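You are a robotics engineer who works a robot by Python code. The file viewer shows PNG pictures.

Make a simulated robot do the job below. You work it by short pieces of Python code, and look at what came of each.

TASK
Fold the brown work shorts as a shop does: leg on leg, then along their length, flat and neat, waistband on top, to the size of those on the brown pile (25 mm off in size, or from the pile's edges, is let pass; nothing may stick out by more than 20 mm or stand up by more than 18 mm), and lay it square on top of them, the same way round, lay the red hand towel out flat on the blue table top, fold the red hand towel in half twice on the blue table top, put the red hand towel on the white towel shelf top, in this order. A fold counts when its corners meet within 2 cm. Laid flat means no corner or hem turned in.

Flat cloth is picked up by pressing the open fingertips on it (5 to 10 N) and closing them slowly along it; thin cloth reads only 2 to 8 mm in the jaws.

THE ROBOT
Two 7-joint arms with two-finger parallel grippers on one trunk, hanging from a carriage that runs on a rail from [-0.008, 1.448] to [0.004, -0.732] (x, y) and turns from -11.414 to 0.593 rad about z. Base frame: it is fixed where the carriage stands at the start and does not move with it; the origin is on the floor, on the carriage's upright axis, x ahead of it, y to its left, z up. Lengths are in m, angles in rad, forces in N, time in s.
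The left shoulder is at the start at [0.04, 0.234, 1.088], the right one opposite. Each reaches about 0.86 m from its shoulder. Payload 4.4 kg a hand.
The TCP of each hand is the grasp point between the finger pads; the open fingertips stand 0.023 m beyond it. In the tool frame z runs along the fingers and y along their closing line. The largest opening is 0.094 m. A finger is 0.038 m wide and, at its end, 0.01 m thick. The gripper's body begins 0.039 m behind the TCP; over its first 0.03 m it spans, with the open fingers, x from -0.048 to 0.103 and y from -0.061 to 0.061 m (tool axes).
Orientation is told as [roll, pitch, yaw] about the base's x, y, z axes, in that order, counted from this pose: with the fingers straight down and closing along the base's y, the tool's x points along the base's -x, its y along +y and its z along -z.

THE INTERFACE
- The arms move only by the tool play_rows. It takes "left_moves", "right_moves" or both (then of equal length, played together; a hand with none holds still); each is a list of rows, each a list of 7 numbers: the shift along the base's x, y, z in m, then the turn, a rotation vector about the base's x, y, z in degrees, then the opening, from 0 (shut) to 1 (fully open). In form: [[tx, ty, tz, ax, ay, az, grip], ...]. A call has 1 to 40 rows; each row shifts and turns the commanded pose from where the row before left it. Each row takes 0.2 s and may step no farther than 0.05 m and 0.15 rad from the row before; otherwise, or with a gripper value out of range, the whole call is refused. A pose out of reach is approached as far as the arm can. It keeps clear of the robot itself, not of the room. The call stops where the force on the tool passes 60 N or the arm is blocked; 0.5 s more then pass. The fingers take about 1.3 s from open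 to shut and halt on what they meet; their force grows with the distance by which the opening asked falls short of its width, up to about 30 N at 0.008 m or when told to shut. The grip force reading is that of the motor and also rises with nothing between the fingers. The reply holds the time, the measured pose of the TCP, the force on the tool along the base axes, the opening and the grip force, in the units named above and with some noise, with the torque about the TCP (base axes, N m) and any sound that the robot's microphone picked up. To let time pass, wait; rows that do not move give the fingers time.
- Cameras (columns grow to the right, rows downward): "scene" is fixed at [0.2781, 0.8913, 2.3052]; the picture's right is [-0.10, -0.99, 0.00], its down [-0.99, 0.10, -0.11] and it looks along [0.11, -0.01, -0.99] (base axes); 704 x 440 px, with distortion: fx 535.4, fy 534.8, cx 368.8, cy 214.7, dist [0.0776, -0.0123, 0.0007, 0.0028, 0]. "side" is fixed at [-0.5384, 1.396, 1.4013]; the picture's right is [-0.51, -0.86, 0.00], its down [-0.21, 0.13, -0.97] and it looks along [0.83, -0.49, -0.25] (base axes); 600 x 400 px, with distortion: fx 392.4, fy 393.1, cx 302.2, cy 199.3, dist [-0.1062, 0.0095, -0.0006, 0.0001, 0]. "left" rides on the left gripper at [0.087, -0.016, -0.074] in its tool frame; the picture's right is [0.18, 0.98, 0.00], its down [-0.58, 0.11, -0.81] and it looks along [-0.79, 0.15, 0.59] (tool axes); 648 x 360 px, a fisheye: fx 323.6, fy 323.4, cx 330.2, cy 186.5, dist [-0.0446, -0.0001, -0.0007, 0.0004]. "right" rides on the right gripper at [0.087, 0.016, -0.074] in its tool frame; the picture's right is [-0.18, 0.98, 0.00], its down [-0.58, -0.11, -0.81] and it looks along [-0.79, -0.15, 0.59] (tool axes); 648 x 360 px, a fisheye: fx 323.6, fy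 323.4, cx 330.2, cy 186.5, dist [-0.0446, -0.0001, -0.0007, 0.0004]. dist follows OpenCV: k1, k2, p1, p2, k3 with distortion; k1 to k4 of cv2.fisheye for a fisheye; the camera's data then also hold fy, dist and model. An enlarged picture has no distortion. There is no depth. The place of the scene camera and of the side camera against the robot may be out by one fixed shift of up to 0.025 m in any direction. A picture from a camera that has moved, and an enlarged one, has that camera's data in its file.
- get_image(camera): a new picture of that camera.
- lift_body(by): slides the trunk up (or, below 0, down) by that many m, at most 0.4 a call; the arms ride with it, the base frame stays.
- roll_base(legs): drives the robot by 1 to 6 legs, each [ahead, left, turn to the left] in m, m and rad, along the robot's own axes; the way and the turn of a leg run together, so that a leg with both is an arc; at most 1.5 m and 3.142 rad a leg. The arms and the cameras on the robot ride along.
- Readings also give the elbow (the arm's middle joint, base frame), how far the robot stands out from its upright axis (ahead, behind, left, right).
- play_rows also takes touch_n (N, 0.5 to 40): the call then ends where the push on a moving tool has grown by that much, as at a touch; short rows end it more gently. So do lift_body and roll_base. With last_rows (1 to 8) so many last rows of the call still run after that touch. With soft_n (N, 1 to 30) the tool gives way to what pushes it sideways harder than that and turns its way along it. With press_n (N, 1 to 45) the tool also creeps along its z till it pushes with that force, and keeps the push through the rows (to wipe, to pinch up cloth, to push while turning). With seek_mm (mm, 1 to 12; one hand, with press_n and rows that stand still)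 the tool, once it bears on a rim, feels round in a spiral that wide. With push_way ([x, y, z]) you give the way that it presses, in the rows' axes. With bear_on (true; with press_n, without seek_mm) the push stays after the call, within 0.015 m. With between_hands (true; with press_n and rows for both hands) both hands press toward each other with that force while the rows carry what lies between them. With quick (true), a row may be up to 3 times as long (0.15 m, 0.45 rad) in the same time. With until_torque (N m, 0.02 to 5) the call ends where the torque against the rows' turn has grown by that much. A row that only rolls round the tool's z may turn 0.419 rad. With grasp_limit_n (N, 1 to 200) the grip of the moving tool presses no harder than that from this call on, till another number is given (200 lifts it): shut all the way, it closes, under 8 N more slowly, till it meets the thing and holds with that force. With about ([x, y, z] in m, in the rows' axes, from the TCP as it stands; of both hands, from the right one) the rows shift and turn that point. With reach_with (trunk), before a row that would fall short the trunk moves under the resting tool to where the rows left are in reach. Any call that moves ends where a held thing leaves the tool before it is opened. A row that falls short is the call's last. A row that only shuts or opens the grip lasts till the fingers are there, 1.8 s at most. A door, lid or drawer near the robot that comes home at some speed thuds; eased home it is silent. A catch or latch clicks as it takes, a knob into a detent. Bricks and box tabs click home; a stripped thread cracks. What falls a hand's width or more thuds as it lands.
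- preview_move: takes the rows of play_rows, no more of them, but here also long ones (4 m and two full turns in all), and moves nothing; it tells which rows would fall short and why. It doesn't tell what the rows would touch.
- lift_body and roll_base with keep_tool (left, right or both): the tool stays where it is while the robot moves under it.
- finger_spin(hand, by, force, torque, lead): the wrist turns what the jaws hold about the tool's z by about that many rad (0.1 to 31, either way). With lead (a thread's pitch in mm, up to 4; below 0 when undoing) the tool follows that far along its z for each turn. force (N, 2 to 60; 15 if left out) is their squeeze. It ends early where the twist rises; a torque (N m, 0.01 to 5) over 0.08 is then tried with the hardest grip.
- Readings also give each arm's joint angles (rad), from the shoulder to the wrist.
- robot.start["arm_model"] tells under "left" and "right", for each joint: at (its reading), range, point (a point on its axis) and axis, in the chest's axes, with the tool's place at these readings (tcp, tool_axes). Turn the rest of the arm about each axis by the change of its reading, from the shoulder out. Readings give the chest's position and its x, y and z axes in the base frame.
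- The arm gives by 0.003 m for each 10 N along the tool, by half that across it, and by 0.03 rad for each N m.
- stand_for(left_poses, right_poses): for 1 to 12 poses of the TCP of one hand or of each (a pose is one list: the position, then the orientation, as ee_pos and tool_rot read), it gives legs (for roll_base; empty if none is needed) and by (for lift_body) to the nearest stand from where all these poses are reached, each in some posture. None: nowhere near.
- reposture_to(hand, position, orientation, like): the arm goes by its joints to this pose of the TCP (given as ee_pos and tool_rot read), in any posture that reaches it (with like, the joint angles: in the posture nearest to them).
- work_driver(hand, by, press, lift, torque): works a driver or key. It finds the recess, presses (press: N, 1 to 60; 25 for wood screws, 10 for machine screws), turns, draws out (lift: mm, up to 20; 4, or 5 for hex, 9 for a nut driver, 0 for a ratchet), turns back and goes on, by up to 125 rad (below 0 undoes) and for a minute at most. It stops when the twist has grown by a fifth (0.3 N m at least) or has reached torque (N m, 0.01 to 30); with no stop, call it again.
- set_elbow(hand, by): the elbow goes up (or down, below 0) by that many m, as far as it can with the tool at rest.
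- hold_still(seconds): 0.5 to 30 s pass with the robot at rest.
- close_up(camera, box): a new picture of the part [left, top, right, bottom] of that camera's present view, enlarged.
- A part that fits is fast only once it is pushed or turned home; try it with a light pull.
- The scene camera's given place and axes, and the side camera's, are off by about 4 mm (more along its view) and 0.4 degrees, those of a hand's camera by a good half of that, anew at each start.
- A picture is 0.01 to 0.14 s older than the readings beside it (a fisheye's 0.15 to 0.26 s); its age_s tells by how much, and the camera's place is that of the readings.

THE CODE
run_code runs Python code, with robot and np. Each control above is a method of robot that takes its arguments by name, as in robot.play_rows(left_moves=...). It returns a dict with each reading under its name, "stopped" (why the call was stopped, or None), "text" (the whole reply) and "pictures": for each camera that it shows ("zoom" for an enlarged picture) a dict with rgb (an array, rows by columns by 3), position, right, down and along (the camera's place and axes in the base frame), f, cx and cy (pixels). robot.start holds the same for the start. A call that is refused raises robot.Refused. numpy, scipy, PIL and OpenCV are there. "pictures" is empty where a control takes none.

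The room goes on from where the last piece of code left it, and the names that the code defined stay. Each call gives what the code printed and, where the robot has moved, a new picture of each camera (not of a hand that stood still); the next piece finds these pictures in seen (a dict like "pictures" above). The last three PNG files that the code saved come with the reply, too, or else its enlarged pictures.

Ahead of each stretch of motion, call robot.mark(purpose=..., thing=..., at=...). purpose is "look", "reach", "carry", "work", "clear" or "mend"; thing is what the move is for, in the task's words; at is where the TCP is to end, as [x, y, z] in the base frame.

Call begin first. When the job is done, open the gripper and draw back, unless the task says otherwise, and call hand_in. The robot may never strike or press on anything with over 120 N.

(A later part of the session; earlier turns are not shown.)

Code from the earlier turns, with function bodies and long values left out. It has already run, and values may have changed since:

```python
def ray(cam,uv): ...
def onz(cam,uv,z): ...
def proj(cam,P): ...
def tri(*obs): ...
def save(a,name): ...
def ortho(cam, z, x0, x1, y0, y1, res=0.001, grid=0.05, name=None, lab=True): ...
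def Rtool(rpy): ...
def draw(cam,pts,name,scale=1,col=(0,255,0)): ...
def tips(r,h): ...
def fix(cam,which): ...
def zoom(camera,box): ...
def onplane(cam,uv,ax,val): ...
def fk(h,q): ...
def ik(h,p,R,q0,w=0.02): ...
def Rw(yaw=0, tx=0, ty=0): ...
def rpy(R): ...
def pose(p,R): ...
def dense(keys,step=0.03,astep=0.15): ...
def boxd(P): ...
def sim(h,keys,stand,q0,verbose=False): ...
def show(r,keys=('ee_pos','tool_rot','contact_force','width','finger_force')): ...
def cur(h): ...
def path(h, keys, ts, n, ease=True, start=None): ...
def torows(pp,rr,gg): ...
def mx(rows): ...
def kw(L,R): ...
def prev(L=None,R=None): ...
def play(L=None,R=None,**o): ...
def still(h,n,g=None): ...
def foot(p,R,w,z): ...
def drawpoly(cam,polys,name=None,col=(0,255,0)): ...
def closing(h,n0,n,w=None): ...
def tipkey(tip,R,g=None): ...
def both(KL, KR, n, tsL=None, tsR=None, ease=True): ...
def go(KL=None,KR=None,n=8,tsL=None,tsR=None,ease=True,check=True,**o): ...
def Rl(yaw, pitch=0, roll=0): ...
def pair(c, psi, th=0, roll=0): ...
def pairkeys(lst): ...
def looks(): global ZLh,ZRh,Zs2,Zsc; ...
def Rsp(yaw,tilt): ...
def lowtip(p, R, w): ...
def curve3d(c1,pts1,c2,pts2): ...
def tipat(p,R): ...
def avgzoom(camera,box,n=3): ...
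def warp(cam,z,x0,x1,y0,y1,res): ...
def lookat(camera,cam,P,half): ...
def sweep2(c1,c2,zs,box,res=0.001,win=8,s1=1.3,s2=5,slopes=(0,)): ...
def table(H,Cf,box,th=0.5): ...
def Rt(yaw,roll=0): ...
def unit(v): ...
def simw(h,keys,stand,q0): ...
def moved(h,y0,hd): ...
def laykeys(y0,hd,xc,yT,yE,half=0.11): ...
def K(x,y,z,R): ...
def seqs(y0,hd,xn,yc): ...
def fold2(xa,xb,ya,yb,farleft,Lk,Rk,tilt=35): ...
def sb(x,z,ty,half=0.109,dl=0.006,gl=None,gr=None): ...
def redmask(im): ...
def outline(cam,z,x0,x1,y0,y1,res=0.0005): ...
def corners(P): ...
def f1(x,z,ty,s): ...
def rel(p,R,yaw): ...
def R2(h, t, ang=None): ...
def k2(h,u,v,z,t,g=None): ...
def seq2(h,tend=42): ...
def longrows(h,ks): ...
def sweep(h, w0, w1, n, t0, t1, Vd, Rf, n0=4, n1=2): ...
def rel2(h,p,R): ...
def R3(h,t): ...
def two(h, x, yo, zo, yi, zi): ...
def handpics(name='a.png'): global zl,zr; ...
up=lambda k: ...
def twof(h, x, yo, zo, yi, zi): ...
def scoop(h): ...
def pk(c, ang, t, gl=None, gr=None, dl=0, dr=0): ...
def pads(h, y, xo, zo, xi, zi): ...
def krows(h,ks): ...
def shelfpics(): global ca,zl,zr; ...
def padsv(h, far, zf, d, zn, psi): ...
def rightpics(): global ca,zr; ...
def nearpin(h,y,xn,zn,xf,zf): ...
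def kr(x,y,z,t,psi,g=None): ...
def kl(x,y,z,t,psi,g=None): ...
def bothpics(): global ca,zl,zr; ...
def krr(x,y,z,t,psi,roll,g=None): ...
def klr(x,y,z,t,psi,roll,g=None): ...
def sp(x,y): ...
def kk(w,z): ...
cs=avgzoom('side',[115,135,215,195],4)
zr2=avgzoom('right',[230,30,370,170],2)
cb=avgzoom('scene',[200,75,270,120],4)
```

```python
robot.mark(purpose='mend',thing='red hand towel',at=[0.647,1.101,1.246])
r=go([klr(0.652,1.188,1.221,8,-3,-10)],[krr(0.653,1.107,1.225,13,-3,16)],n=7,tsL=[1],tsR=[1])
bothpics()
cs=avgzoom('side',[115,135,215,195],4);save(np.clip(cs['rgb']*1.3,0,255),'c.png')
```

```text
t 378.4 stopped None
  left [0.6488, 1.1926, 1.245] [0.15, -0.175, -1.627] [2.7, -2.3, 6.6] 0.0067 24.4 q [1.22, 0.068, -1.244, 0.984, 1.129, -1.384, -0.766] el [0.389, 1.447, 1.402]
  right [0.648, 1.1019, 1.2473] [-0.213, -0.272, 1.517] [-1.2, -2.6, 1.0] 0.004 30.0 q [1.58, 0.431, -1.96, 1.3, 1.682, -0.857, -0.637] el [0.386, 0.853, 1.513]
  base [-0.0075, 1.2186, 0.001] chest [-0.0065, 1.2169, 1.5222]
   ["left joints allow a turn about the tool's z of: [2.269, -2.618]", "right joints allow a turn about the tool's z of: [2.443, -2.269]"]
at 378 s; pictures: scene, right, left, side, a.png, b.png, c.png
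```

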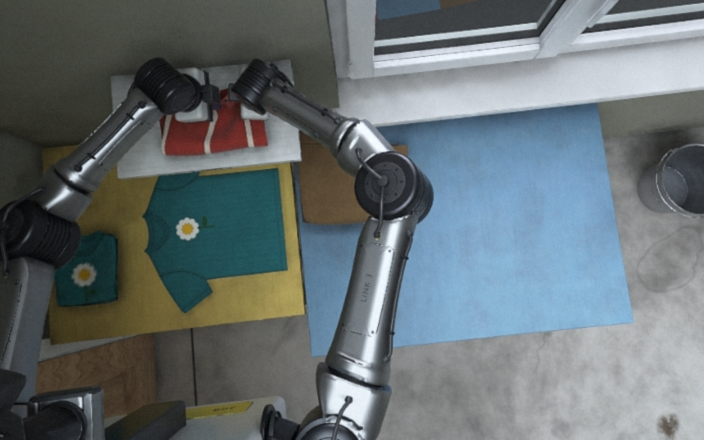

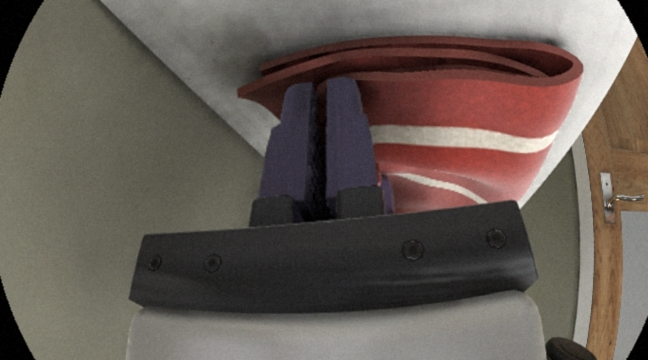

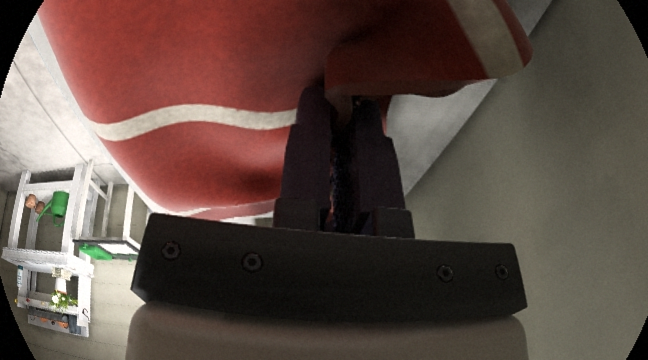

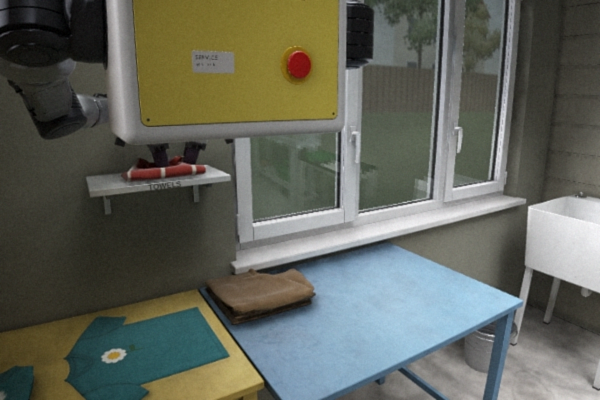

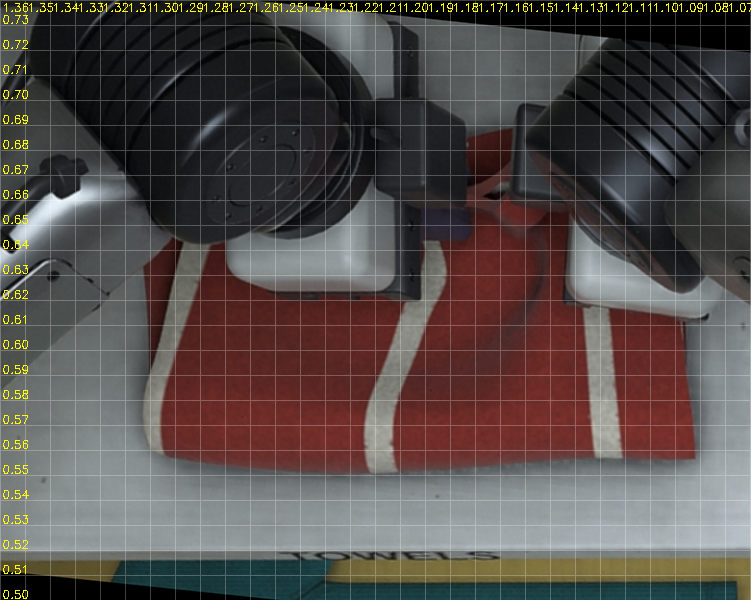

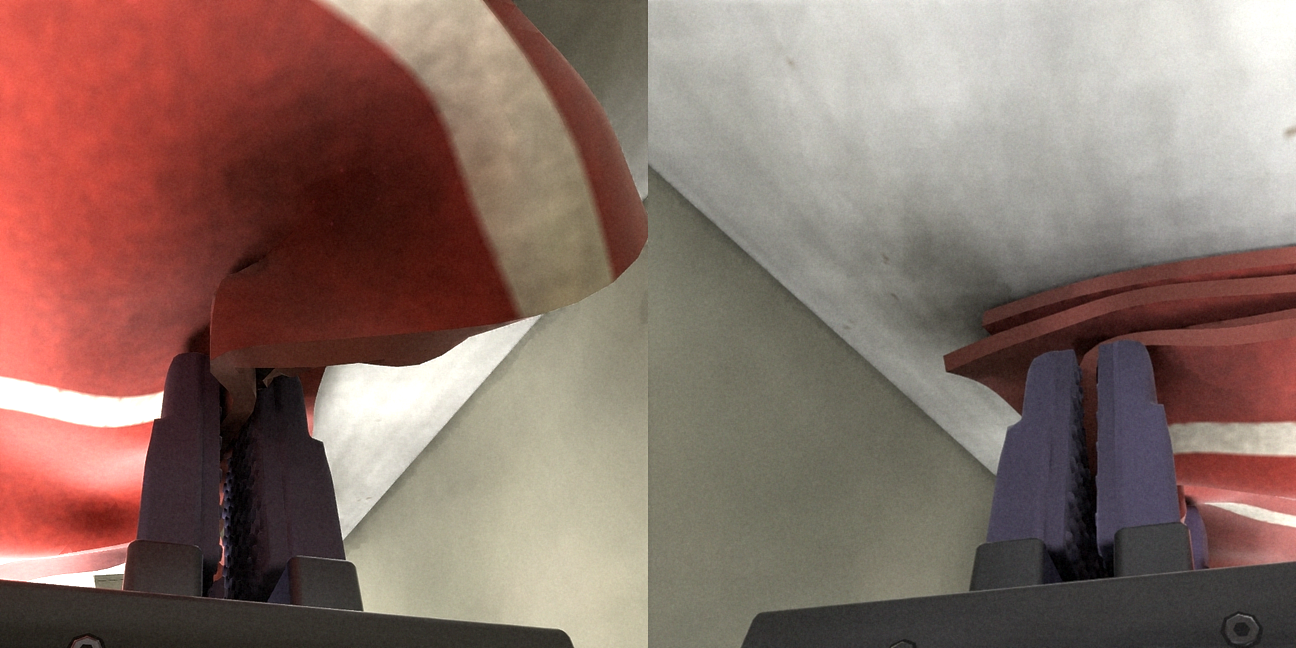

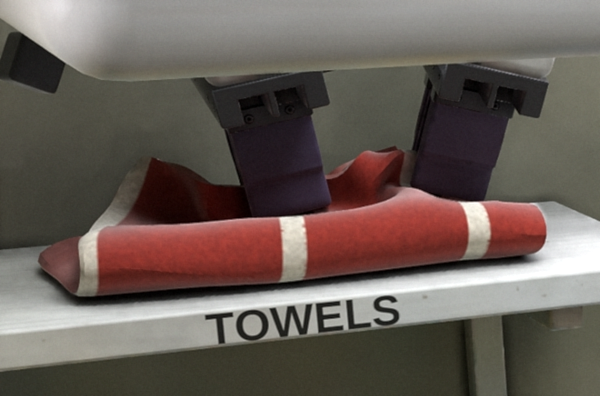

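```python
p,R,g=cur('left');tip=p+R[:,2]*0.023;u=R[:,1]*np.sign(R[0,1]);print(tip,u)
robot.mark(purpose='clear',thing='red hand towel',at=[0.655,1.215,1.31])
ks=[]
for gg,dz in [(0.010,0.001),(0.018,0.001),(0.028,0.002),(0.038,0.002),(0.044,0.004)]:
    ks.append((p+u*max(0,(gg-0.0067))/2+[0,0,dz],R,gg))
L=krows('left',ks)
pe=ks[-1][0]
L+=path('left',[(pe+[-0.003,0.004,0.03],R,0.044),klr(0.655,1.215,1.29,12,0,-12,0.044)],[0.45,1],6,start=(pe,R,0.044/0.094))
print(robot.preview_move(left_moves=L)['text'])
r=play(L,None)
bothpics()
cs=avgzoom('side',[115,135,215,195],4);save(np.clip(cs['rgb']*1.3,0,255),'c.png')
```

```text
[0.652  1.1885 1.2226] [ 0.9887 -0.0296  0.1472]
every row is in reach
t 380.9 stopped None
  left [0.6497, 1.2195, 1.311] [0.206, -0.206, -1.564] [0.4, -3.7, 1.4] 0.0439 0.1 q [1.285, 0.176, -1.211, 1.169, 1.147, -1.443, -0.635] el [0.395, 1.489, 1.426]
  right [0.6476, 1.1017, 1.2472] [-0.213, -0.272, 1.517] [-0.5, -1.9, 0.5] 0.004 30.1 q [1.581, 0.431, -1.96, 1.302, 1.684, -0.859, -0.637] el [0.386, 0.853, 1.513]
  base [-0.0075, 1.2186, 0.001] chest [-0.0068, 1.2169, 1.521]
   ["left joints allow a turn about the tool's z of: [2.443, -4.189]"]
at 381 s; pictures: scene, left, side, a.png, b.png, c.png
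```

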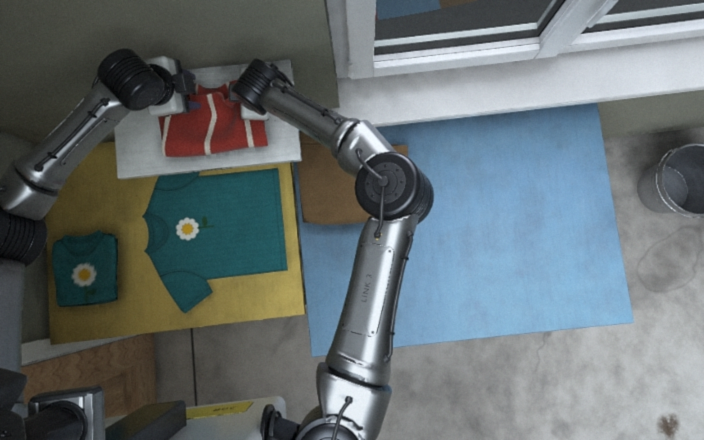

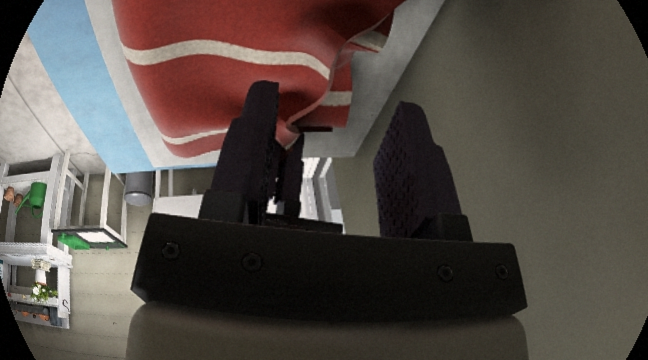

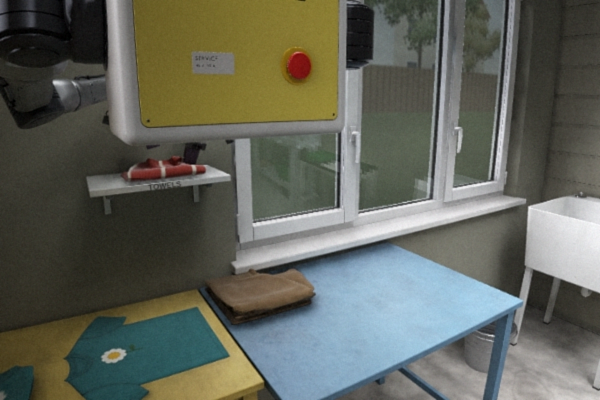

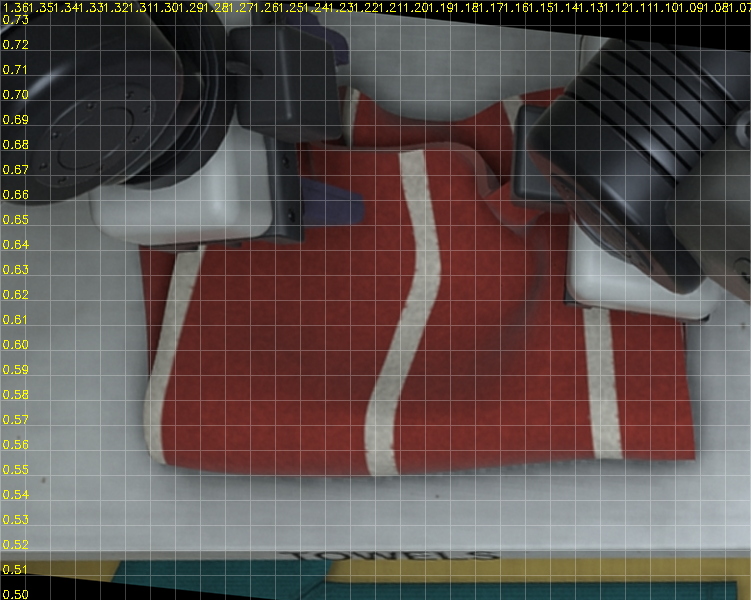

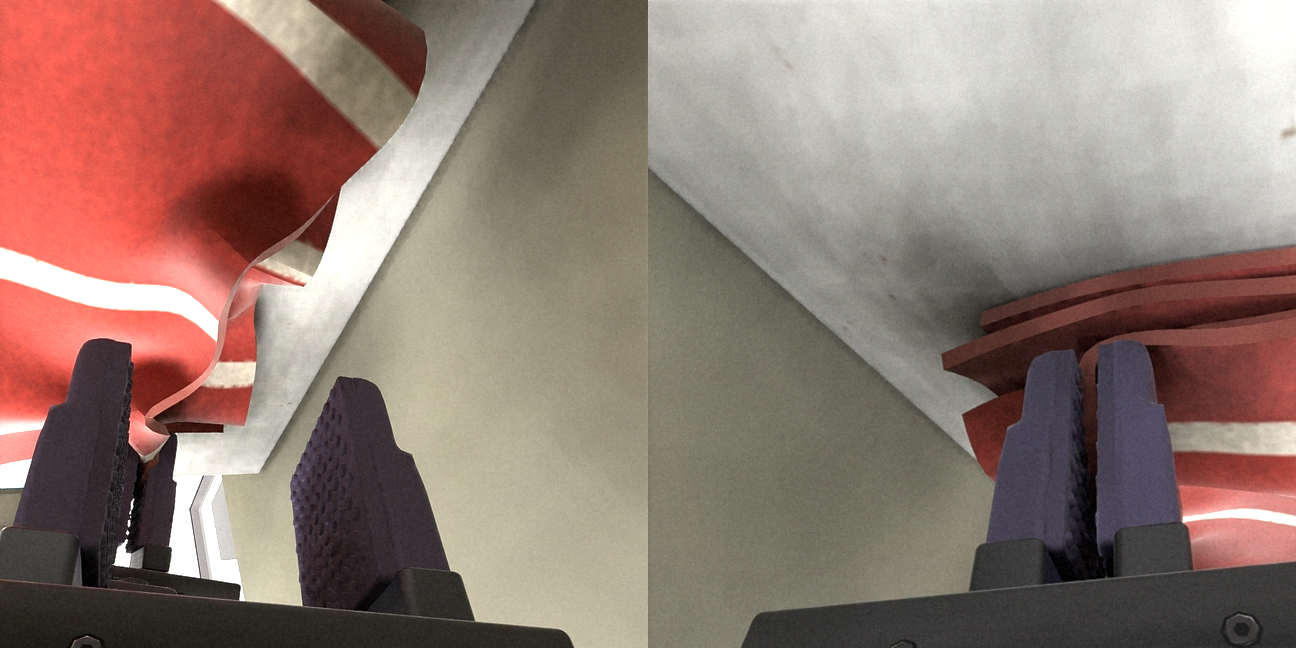

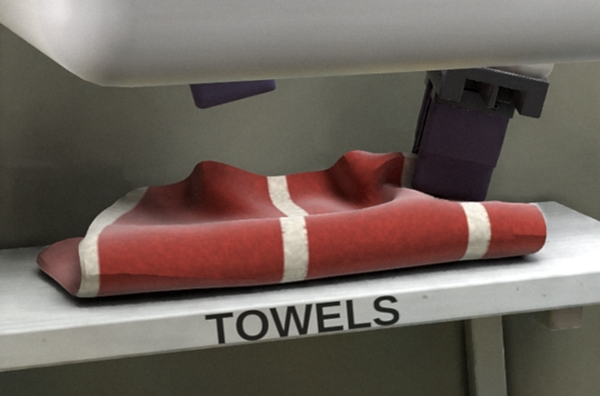

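```python
zl=avgzoom('left',[270,50,400,160],2);save(np.clip(zl['rgb']*1.7,0,255),'a.png')
zr=avgzoom('right',[220,40,360,180],2);save(np.clip(zr['rgb']*1.4,0,255),'b.png')
cb=avgzoom('scene',[180,70,270,126],4);save(np.clip(cb['rgb']*1.5,0,255),'c.png')
print(zl['position'],zr['position'],zl['rgb'].shape)
```

```text
[0.6184 1.3181 1.3628] [0.6099 1.0017 1.2898] (648, 648, 3)
at 381 s; pictures: a.png, b.png, c.png
```

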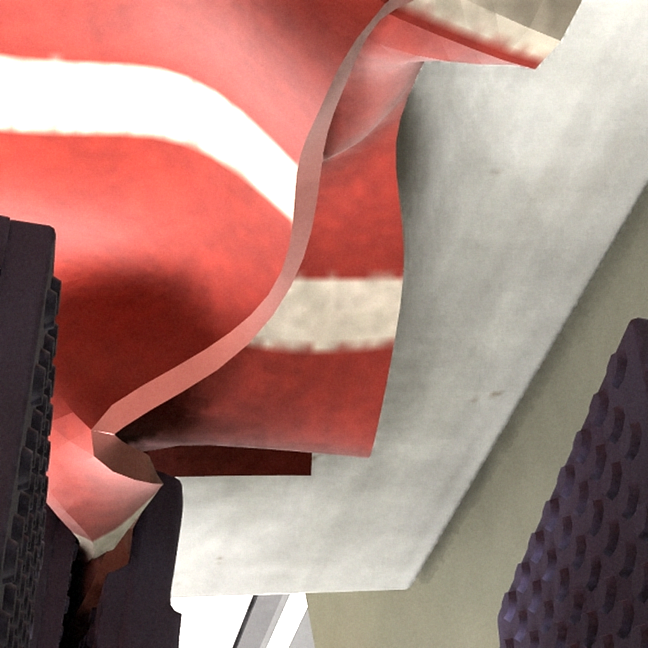

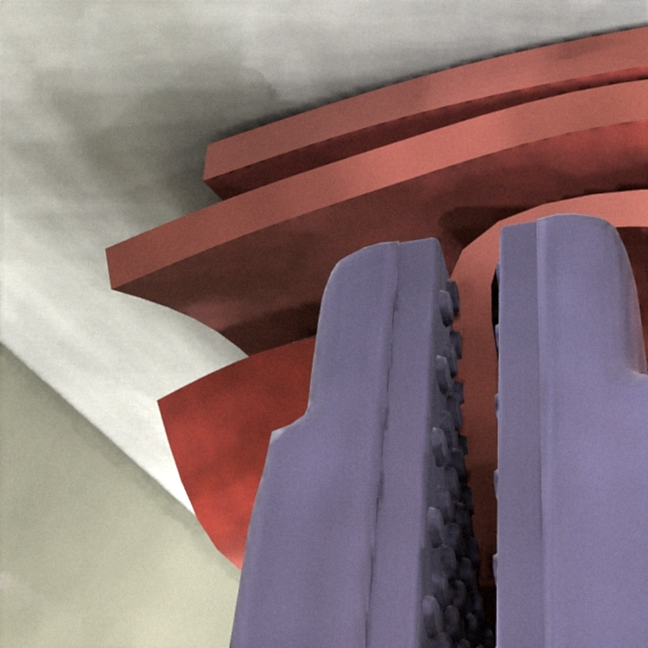

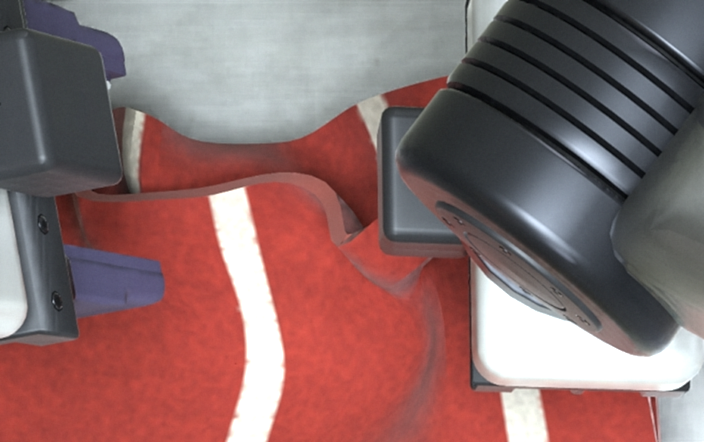

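```python
print('L3 corner',tri((zl,(372,457)),(zr,(158,401))))
print('L2 corner',tri((zl,(311,474)),(zr,(112,290))))
print('L3 stripe1 edges',tri((zl,(403,278)),(cb,(357,105))),tri((zl,(393,345)),(cb,(382,95))))
print('L3 stripe2 edges',tri((zl,(553,50)),(cb,(146,115))))
print('L4 stripe2',tri((zl,(297,165)),(cb,(208,197))),tri((zl,(293,220)),(cb,(245,187))))
print('L1',[onz(zr,(208,143),z).round(4) for z in (1.198,1.2,1.202)])
print('wave',tri((zl,(420,62)),(cb,(200,143))))
```

```text
L3 corner (array([0.7002, 1.1119, 1.2227]), [0.0041, 0.0041])
L2 corner (array([0.6954, 1.0964, 1.2177]), [0.0019, 0.0019])
L3 stripe1 edges (array([0.6947, 1.1555, 1.2234]), [0.001, 0.001]) (array([0.6945, 1.1473, 1.2292]), [0.0009, 0.0009])
L3 stripe2 edges (array([0.6935, 1.2082, 1.2356]), [0.0014, 0.0014])
L4 stripe2 (array([0.6676, 1.1923, 1.2389]), [0.0006, 0.0006]) (array([0.6695, 1.1827, 1.2383]), [0.0006, 0.0006])
L1 [array([0.6876, 1.0971, 1.198 ]), array([0.6859, 1.095 , 1.2   ]), array([0.6842, 1.093 , 1.202 ])]
wave (array([0.6855, 1.1966, 1.2264]), [0.0009, 0.0009])
at 381 s; pictures: none, as the robot has not moved
```

```python
zl=avgzoom('left',[280,0,440,120],2);save(np.clip(zl['rgb']*1.9,0,255),'a.png')
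cs=avgzoom('side',[118,148,178,188],4);save(np.clip(cs['rgb']*1.4,0,255),'b.png')
cb=avgzoom('scene',[145,75,235,131],4);save(np.clip(cb['rgb']*1.5,0,255),'c.png')
print(zl['rgb'].shape)
```

```text
(648, 648, 3)
at 381 s; pictures: a.png, b.png, c.png
```

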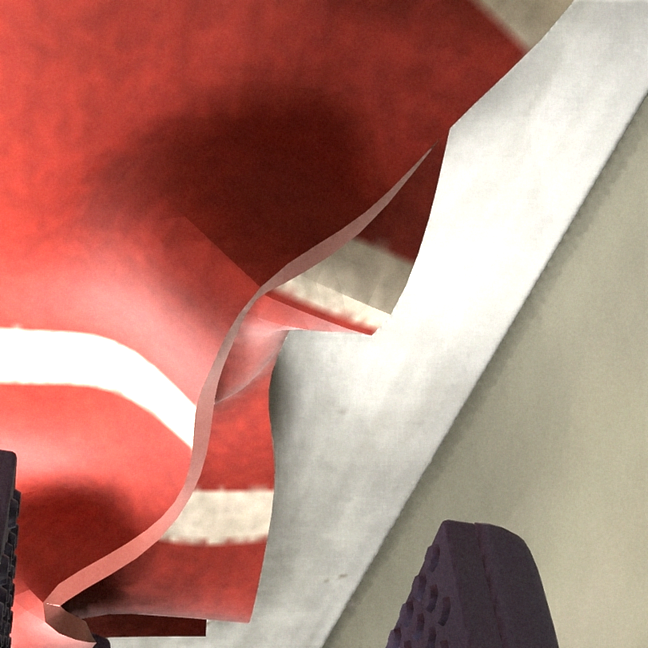

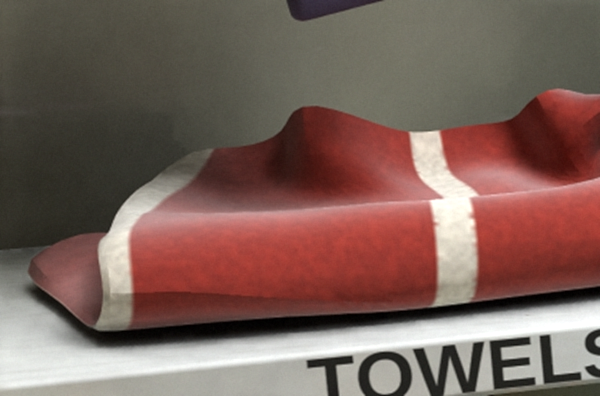

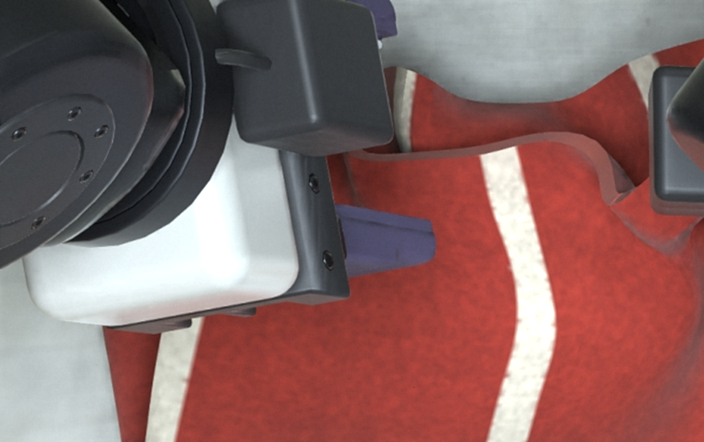

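```python
zl2=avgzoom('left',[340,0,460,80],2);save(np.clip(zl2['rgb']*1.9,0,255),'a.png')
print(zl2['rgb'].shape)
print('stripe3 inner edge at hem',tri((zl,(528,52)),(cs,(214,149))))
print('hump L4',tri((zl,(262,292)),(cs,(308,106))))
for z in(1.215,1.22,1.225,1.23):print(z,onz(zl,(528,52),z).round(4),onz(zl,(450,130),z).round(4))
```

```text
(648, 648, 3)
stripe3 inner edge at hem (array([0.7027, 1.2436, 1.2266]), [0.0005, 0.0005])
hump L4 (array([0.6708, 1.219 , 1.2429]), [0.0011, 0.0011])
1.215 [0.71   1.2367 1.215 ] [0.7037 1.2247 1.215 ]
1.22 [0.7069 1.2395 1.22  ] [0.7008 1.2278 1.22  ]
1.225 [0.7038 1.2422 1.225 ] [0.6979 1.231  1.225 ]
1.23 [0.7007 1.245  1.23  ] [0.695  1.2341 1.23  ]
at 381 s; pictures: a.png
```

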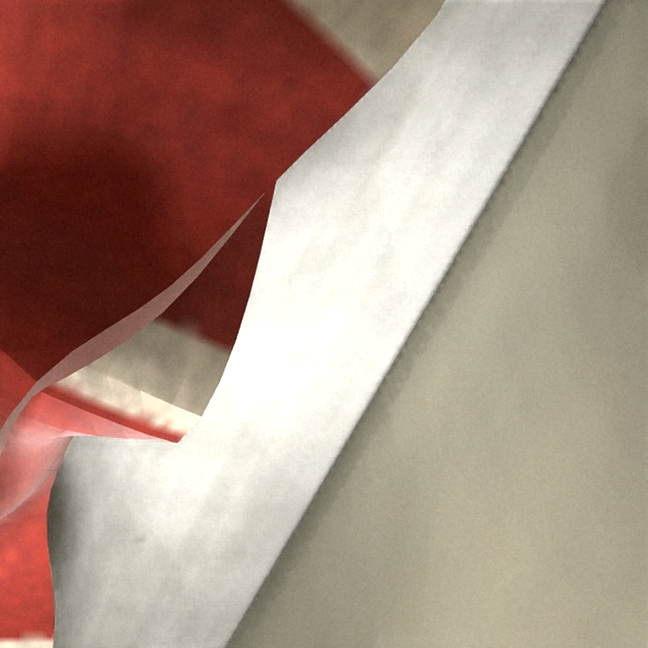

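```python
k=klr(0.674,1.252,1.256,13,-20,-6,0.046)
R=k[1];tip=k[0]+R[:,2]*0.023
for nm,q in dict(rail1=(0.02,0.061,-0.039),rail2=(-0.02,0.061,-0.039),body=(0.06,0.045,-0.06),cam=(0.103,0.015,-0.07),bbox=(0.103,0.061,-0.039)).items():
    print(nm,(k[0]+R@np.array(q)).round(3))
robot.mark(purpose='mend',thing='red hand towel',at=[float(x) for x in k[0]])
r=go([k],None,n=6,tsL=[1])
zl=avgzoom('left',[220,0,520,200],2);save(np.clip(zl['rgb']*1.7,0,255),'a.png')
cs=avgzoom('side',[118,148,178,188],4);save(np.clip(cs['rgb']*1.4,0,255),'b.png')
```

```text
rail1 [0.724 1.263 1.329]
rail2 [0.71  1.226 1.333]
body [0.718 1.309 1.342]
cam [0.703 1.36  1.339]
bbox [0.752 1.341 1.321]
t 383.4 stopped None
  left [0.6693, 1.2562, 1.2781] [0.26, -0.105, -1.922] [-1.0, -2.4, 2.2] 0.0461 0.0 q [1.269, 0.215, -1.251, 1.091, 1.168, -1.372, -1.094] el [0.391, 1.502, 1.42]
  right [0.6476, 1.1018, 1.2471] [-0.213, -0.272, 1.517] [-1.2, -1.6, 0.2] 0.004 30.3 q [1.581, 0.431, -1.96, 1.302, 1.684, -0.859, -0.637] el [0.386, 0.853, 1.513]
  base [-0.0075, 1.2186, 0.001] chest [-0.0068, 1.2169, 1.521]
   ["left joints allow a turn about the tool's z of: [1.92, -4.712]"]
at 383 s; pictures: scene, left, side, a.png, b.png
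```

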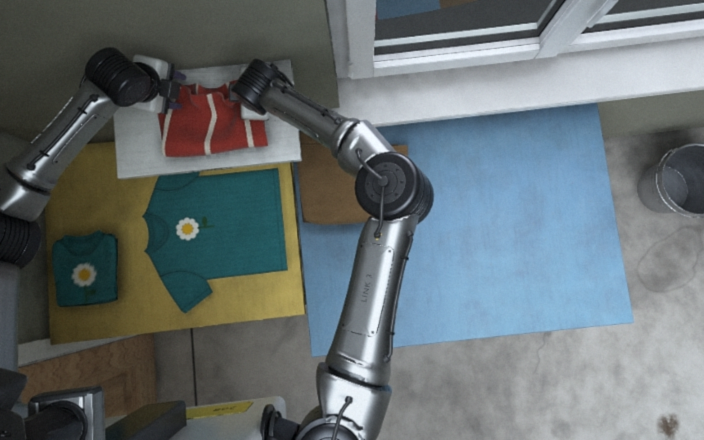

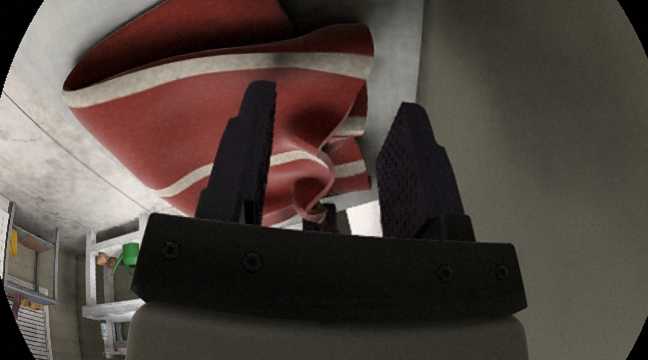

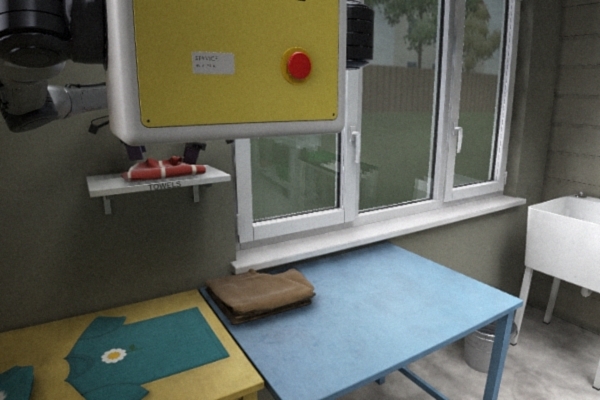

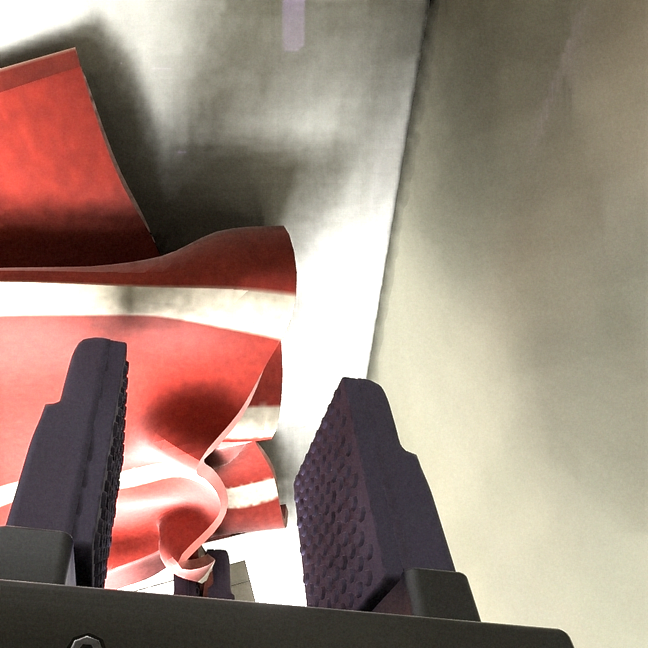

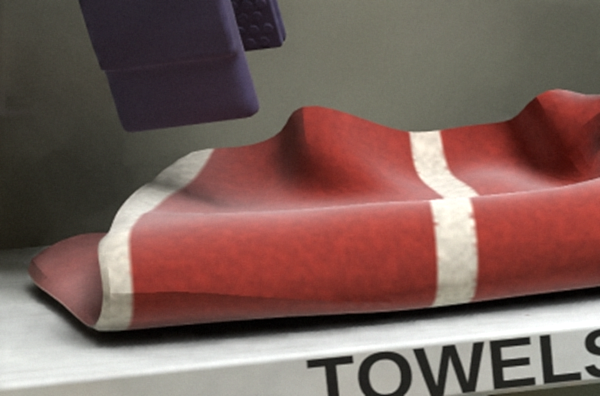

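```python
print('stripe3 inner at hem',tri((zl,(281,340)),(cs,(214,149))),tri((zl,(281,340)),(zl2,(378,82))))
print('lower-left corner',tri((zl,(76,48)),(cs,(72,236))),[onz(zl,(76,48),z).round(4) for z in(1.205,1.21,1.215)])
for z in(1.205,1.21,1.215,1.22,1.225):print(z,'upper corner',onz(zl,(285,226),z).round(4),'cross',onz(zl,(160,255),z).round(4),'stripe out',onz(zl,(297,292),z).round(4))
print('wall line',onz(zl,(400,150),1.1975),onz(zl,(372,350),1.1975))
ortho(zl,1.218,0.56,0.75,1.18,1.34,res=0.0003,grid=0.01,name='a.png')
```

```text
stripe3 inner at hem (array([0.6978, 1.2431, 1.2288]), [0.0023, 0.0023]) (array([0.6958, 1.2497, 1.2382]), [0.0, 0.0])
lower-left corner (array([0.6653, 1.2985, 1.2061]), [0.0078, 0.0078]) [array([0.6656, 1.3064, 1.205 ]), array([0.6657, 1.3082, 1.21  ]), array([0.6658, 1.3101, 1.215 ])]
1.205 upper corner [0.7069 1.2567 1.205 ] cross [0.6712 1.2586 1.205 ] stripe out [0.7104 1.2331 1.205 ]
1.21 upper corner [0.7055 1.2604 1.21  ] cross [0.6711 1.2622 1.21  ] stripe out [0.7088 1.2377 1.21  ]
1.215 upper corner [0.7041 1.2642 1.215 ] cross [0.671  1.2659 1.215 ] stripe out [0.7073 1.2423 1.215 ]
1.22 upper corner [0.7027 1.2679 1.22  ] cross [0.671  1.2695 1.22  ] stripe out [0.7057 1.2469 1.22  ]
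1.225 upper corner [0.7012 1.2716 1.225 ] cross [0.6709 1.2732 1.225 ] stripe out [0.7042 1.2515 1.225 ]
wall line [0.7416 1.2638 1.1975] [0.7439 1.1873 1.1975]
at 383 s; pictures: a.png
```

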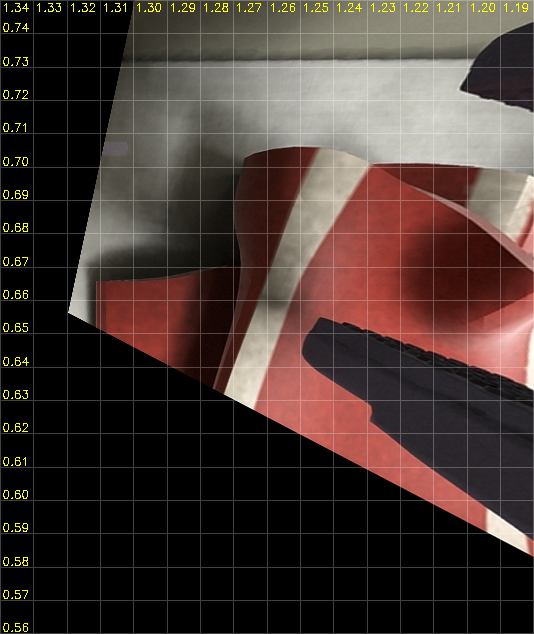

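```python
def curvematch(camA,ptsA,camB,ptsB,z0=1.2,z1=1.26):
    B=np.array(ptsB,float);tt=np.linspace(0,len(B)-1,300);Bi=np.c_[np.interp(tt,range(len(B)),B[:,0]),np.interp(tt,range(len(B)),B[:,1])]
    for a in ptsA:
        zs=np.arange(z0,z1,0.0005);P=np.array([onz(camA,a,z) for z in zs]);uv=proj(camB,P)
        d=np.linalg.norm(uv[:,None]-Bi[None],axis=2).min(1);i=d.argmin();print(a,P[i].round(4),round(d[i],1))
zw=avgzoom('left',[60,0,420,200],2);save(np.clip(zw['rgb']*1.5,0,255),'a.png')
curvematch(zl,[(0,316),(60,315),(120,314),(180,322),(230,331),(281,340)],cs,[(131,232),(140,217),(160,205),(185,188),(203,168),(214,149)])
print('silhouette');curvematch(zl,[(0,281),(120,286),(180,288),(240,289),(297,292)],cs,[(101,250),(110,225),(125,198),(150,176),(180,157),(200,149)])
```

```text
(0, 316) [0.6289 1.2676 1.223 ] 0.7
(60, 315) [0.6425 1.2632 1.223 ] 0.6
(120, 314) [0.6569 1.2585 1.223 ] 0.9
(180, 322) [0.6715 1.2525 1.225 ] 0.8
(230, 331) [0.6842 1.2475 1.228 ] 0.9
(281, 340) [0.6978 1.2415 1.2305] 15.0
silhouette
(0, 281) [0.634  1.2775 1.2245] 1.0
(120, 286) [0.6596 1.2685 1.2255] 0.9
(180, 288) [0.6737 1.2633 1.2255] 0.8
(240, 289) [0.6887 1.258  1.2255] 0.2
(297, 292) [0.7042 1.2515 1.225 ] 0.9
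at 383 s; pictures: a.png
```

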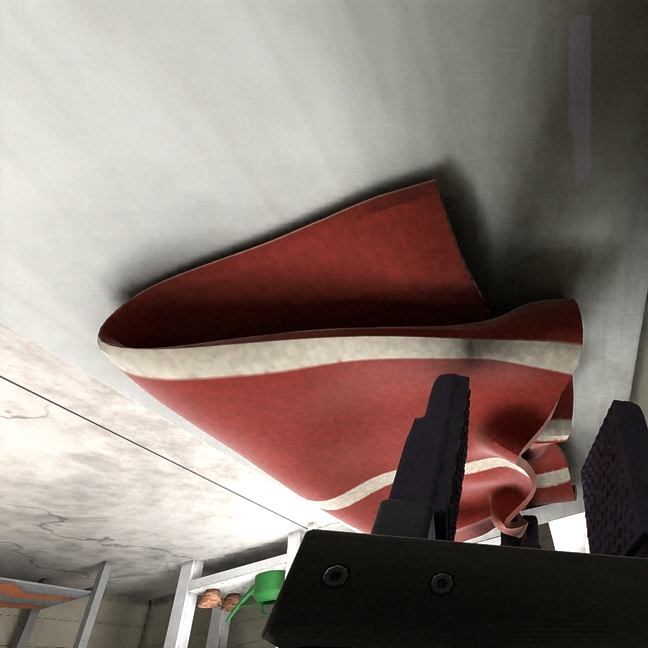

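```python
robot.mark(purpose='mend',thing='red hand towel',at=[0.672,1.279,1.244])
r=go([klr(0.677,1.244,1.236,10,-12,0,0.02),klr(0.677,1.247,1.2215,10,-10,0,0.015),klr(0.675,1.279,1.2215,10,-8,0,0.015)],None,n=16,tsL=[0.25,0.42,1],ease=False)
zl=avgzoom('left',[220,0,520,200],2);save(np.clip(zl['rgb']*1.7,0,255),'a.png')
cs=avgzoom('side',[115,135,215,195],4);save(np.clip(cs['rgb']*1.4,0,255),'b.png')
ca=avgzoom('scene',[130,70,290,180],3);ortho(ca,1.208,0.50,0.74,1.06,1.36,res=0.0004,grid=0.01,name='c.png')
```

```text
t 387.1 stopped None
  left [0.6712, 1.2793, 1.2442] [0.178, 0.002, -1.71] [-1.2, -4.3, 1.5] 0.0142 0.0 q [1.253, 0.185, -1.295, 1.009, 1.087, -1.438, -0.925] el [0.391, 1.491, 1.413]
  right [0.6477, 1.1017, 1.2471] [-0.213, -0.272, 1.517] [-1.1, -1.8, 0.4] 0.004 30.2 q [1.581, 0.431, -1.96, 1.302, 1.684, -0.859, -0.637] el [0.386, 0.853, 1.513]
  base [-0.0075, 1.2186, 0.001] chest [-0.0067, 1.2168, 1.521]
   ["left joints allow a turn about the tool's z of: [2.094, -4.538]"]
at 387 s; pictures: scene, left, side, a.png, b.png, c.png
```

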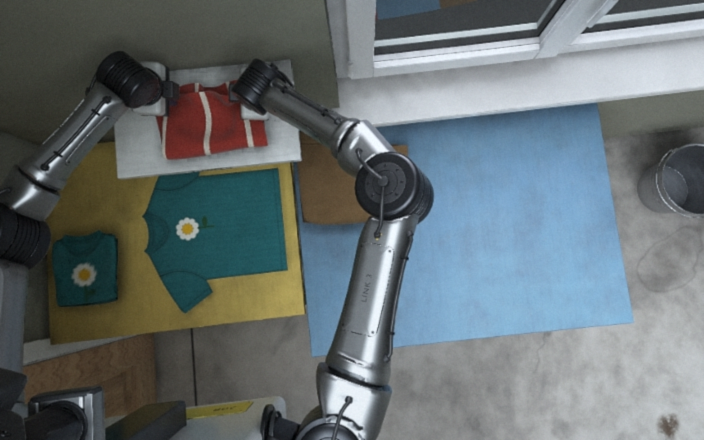

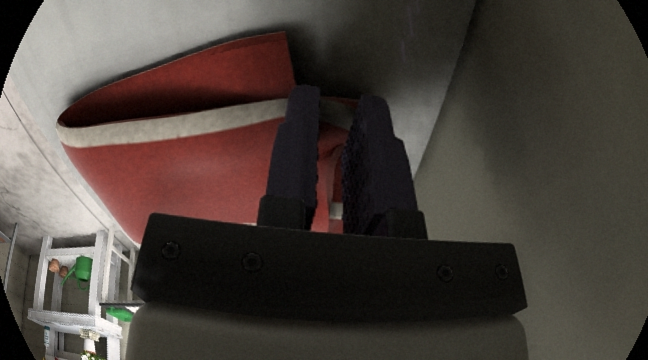

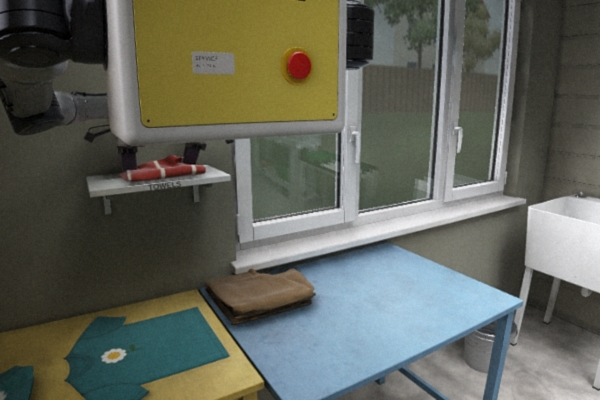

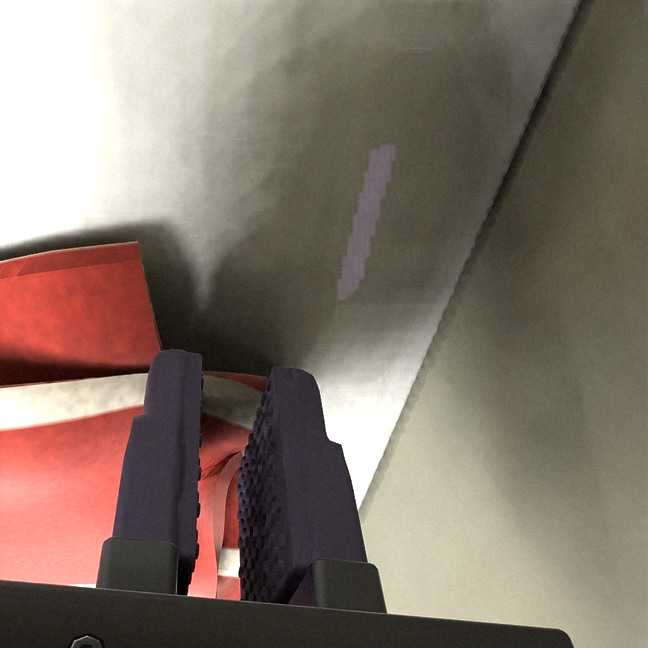

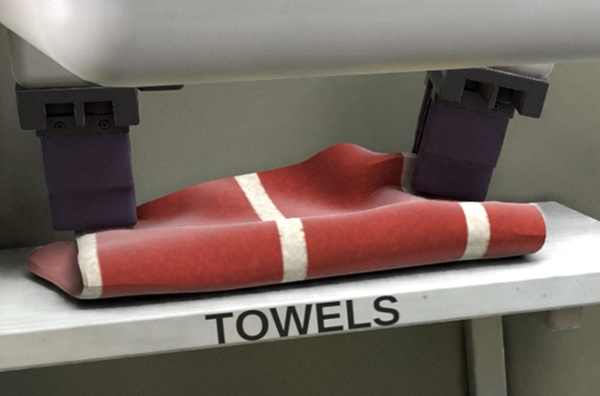

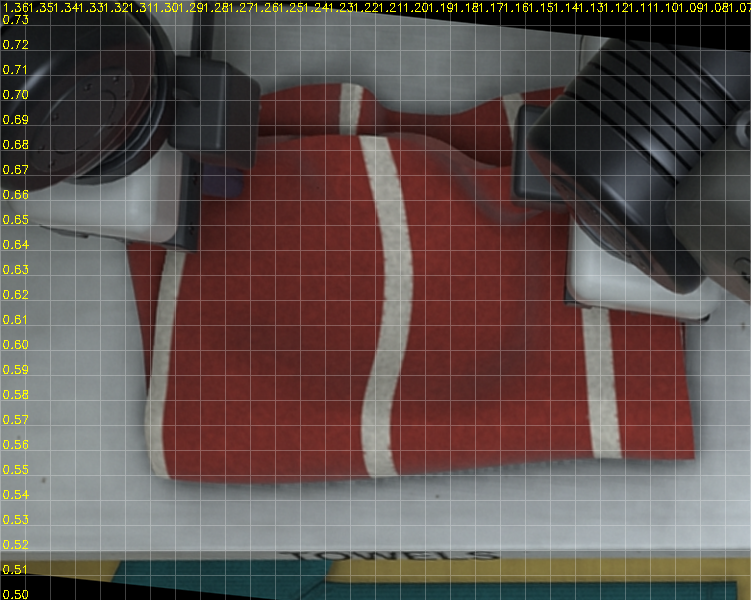

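```python
print('lower-left',[onz(zl,(138,243),z).round(4) for z in(1.205,1.21,1.215)],tri((zl,(138,243)),(cs,(60,238))))
for z in(1.21,1.215,1.22):print(z,'upper edge',onz(zl,(268,378),z).round(4),onz(zl,(205,372),z).round(4),onz(zl,(60,380),z).round(4),'hem',onz(zl,(243,453),z).round(4))
ortho(zl,1.215,0.60,0.75,1.20,1.34,res=0.0003,grid=0.01,name='a.png')
zr=avgzoom('right',[220,40,360,180],2);save(np.clip(zr['rgb']*1.4,0,255),'b.png')
```

```text
lower-left [array([0.6602, 1.3112, 1.205 ]), array([0.66  , 1.3137, 1.21  ]), array([0.6597, 1.3163, 1.215 ])] (array([0.6603, 1.3012, 1.2061]), [0.0094, 0.0094])
1.21 upper edge [0.6912 1.2769 1.21  ] [0.6743 1.2805 1.21  ] [0.6386 1.2815 1.21  ] hem [0.6869 1.2484 1.21  ]
1.215 upper edge [0.6895 1.2813 1.215 ] [0.6734 1.2847 1.215 ] [0.6394 1.2856 1.215 ] hem [0.6854 1.2541 1.215 ]
1.22 upper edge [0.6878 1.2856 1.22  ] [0.6725 1.2888 1.22  ] [0.6401 1.2897 1.22  ] hem [0.6839 1.2597 1.22  ]
at 387 s; pictures: a.png, b.png
```

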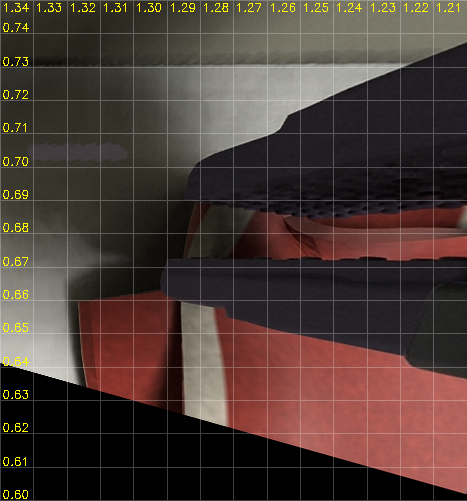

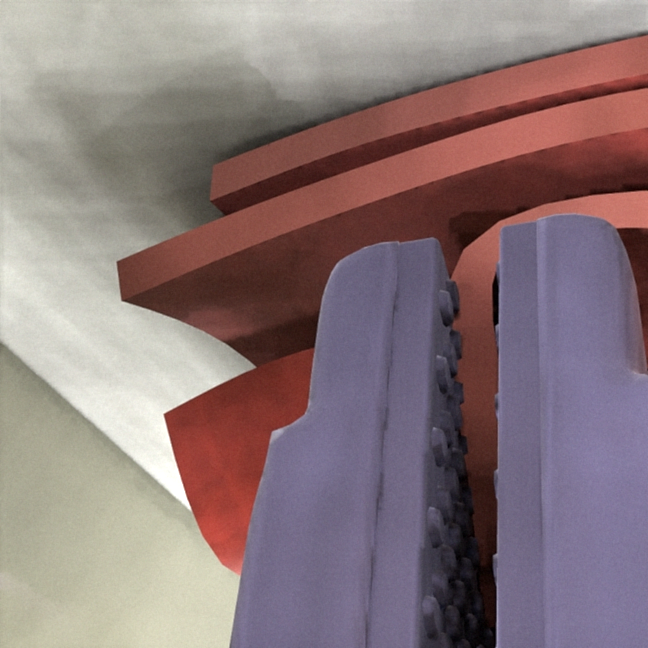

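```python
robot.mark(purpose='mend',thing='red hand towel',at=[0.68,1.276,1.24])
k1=padsv('left',(0.707,1.274),1.233,0.046,1.2215,-3)
k2=padsv('left',(0.708,1.274),1.2205,0.047,1.2125,-3)
for k in(k1,k2):print([(k[0]+k[1]@np.array(q)).round(3) for q in[(0.02,0.061,-0.039),(0.06,0.045,-0.06)]])
r=go([k1,k2],None,n=9,tsL=[0.55,1])
zl=avgzoom('left',[240,20,460,180],2);save(np.clip(zl['rgb']*2.0,0,255),'a.png')
cs=avgzoom('side',[112,140,172,190],4);save(np.clip(cs['rgb']*1.5,0,255),'b.png')
```

```text
[array([0.729, 1.293, 1.302]), array([0.711, 1.334, 1.319])]
[array([0.735, 1.293, 1.288]), array([0.718, 1.334, 1.306])]
t 389.2 stopped None
  left [0.6811, 1.2755, 1.2408] [0.166, -0.002, -1.628] [-3.4, -3.6, 4.8] 0.0475 0.4 q [1.258, 0.136, -1.285, 0.911, 1.079, -1.435, -0.89] el [0.393, 1.473, 1.414]
  right [0.6479, 1.1018, 1.2473] [-0.215, -0.272, 1.517] [-1.1, -1.9, 0.4] 0.004 29.4 q [1.581, 0.431, -1.96, 1.302, 1.682, -0.859, -0.637] el [0.386, 0.853, 1.513]
  base [-0.0075, 1.2186, 0.001] chest [-0.0066, 1.2169, 1.5211]
   ["left joints allow a turn about the tool's z of: [2.094, -4.538]"]
at 389 s; pictures: scene, left, side, a.png, b.png
```

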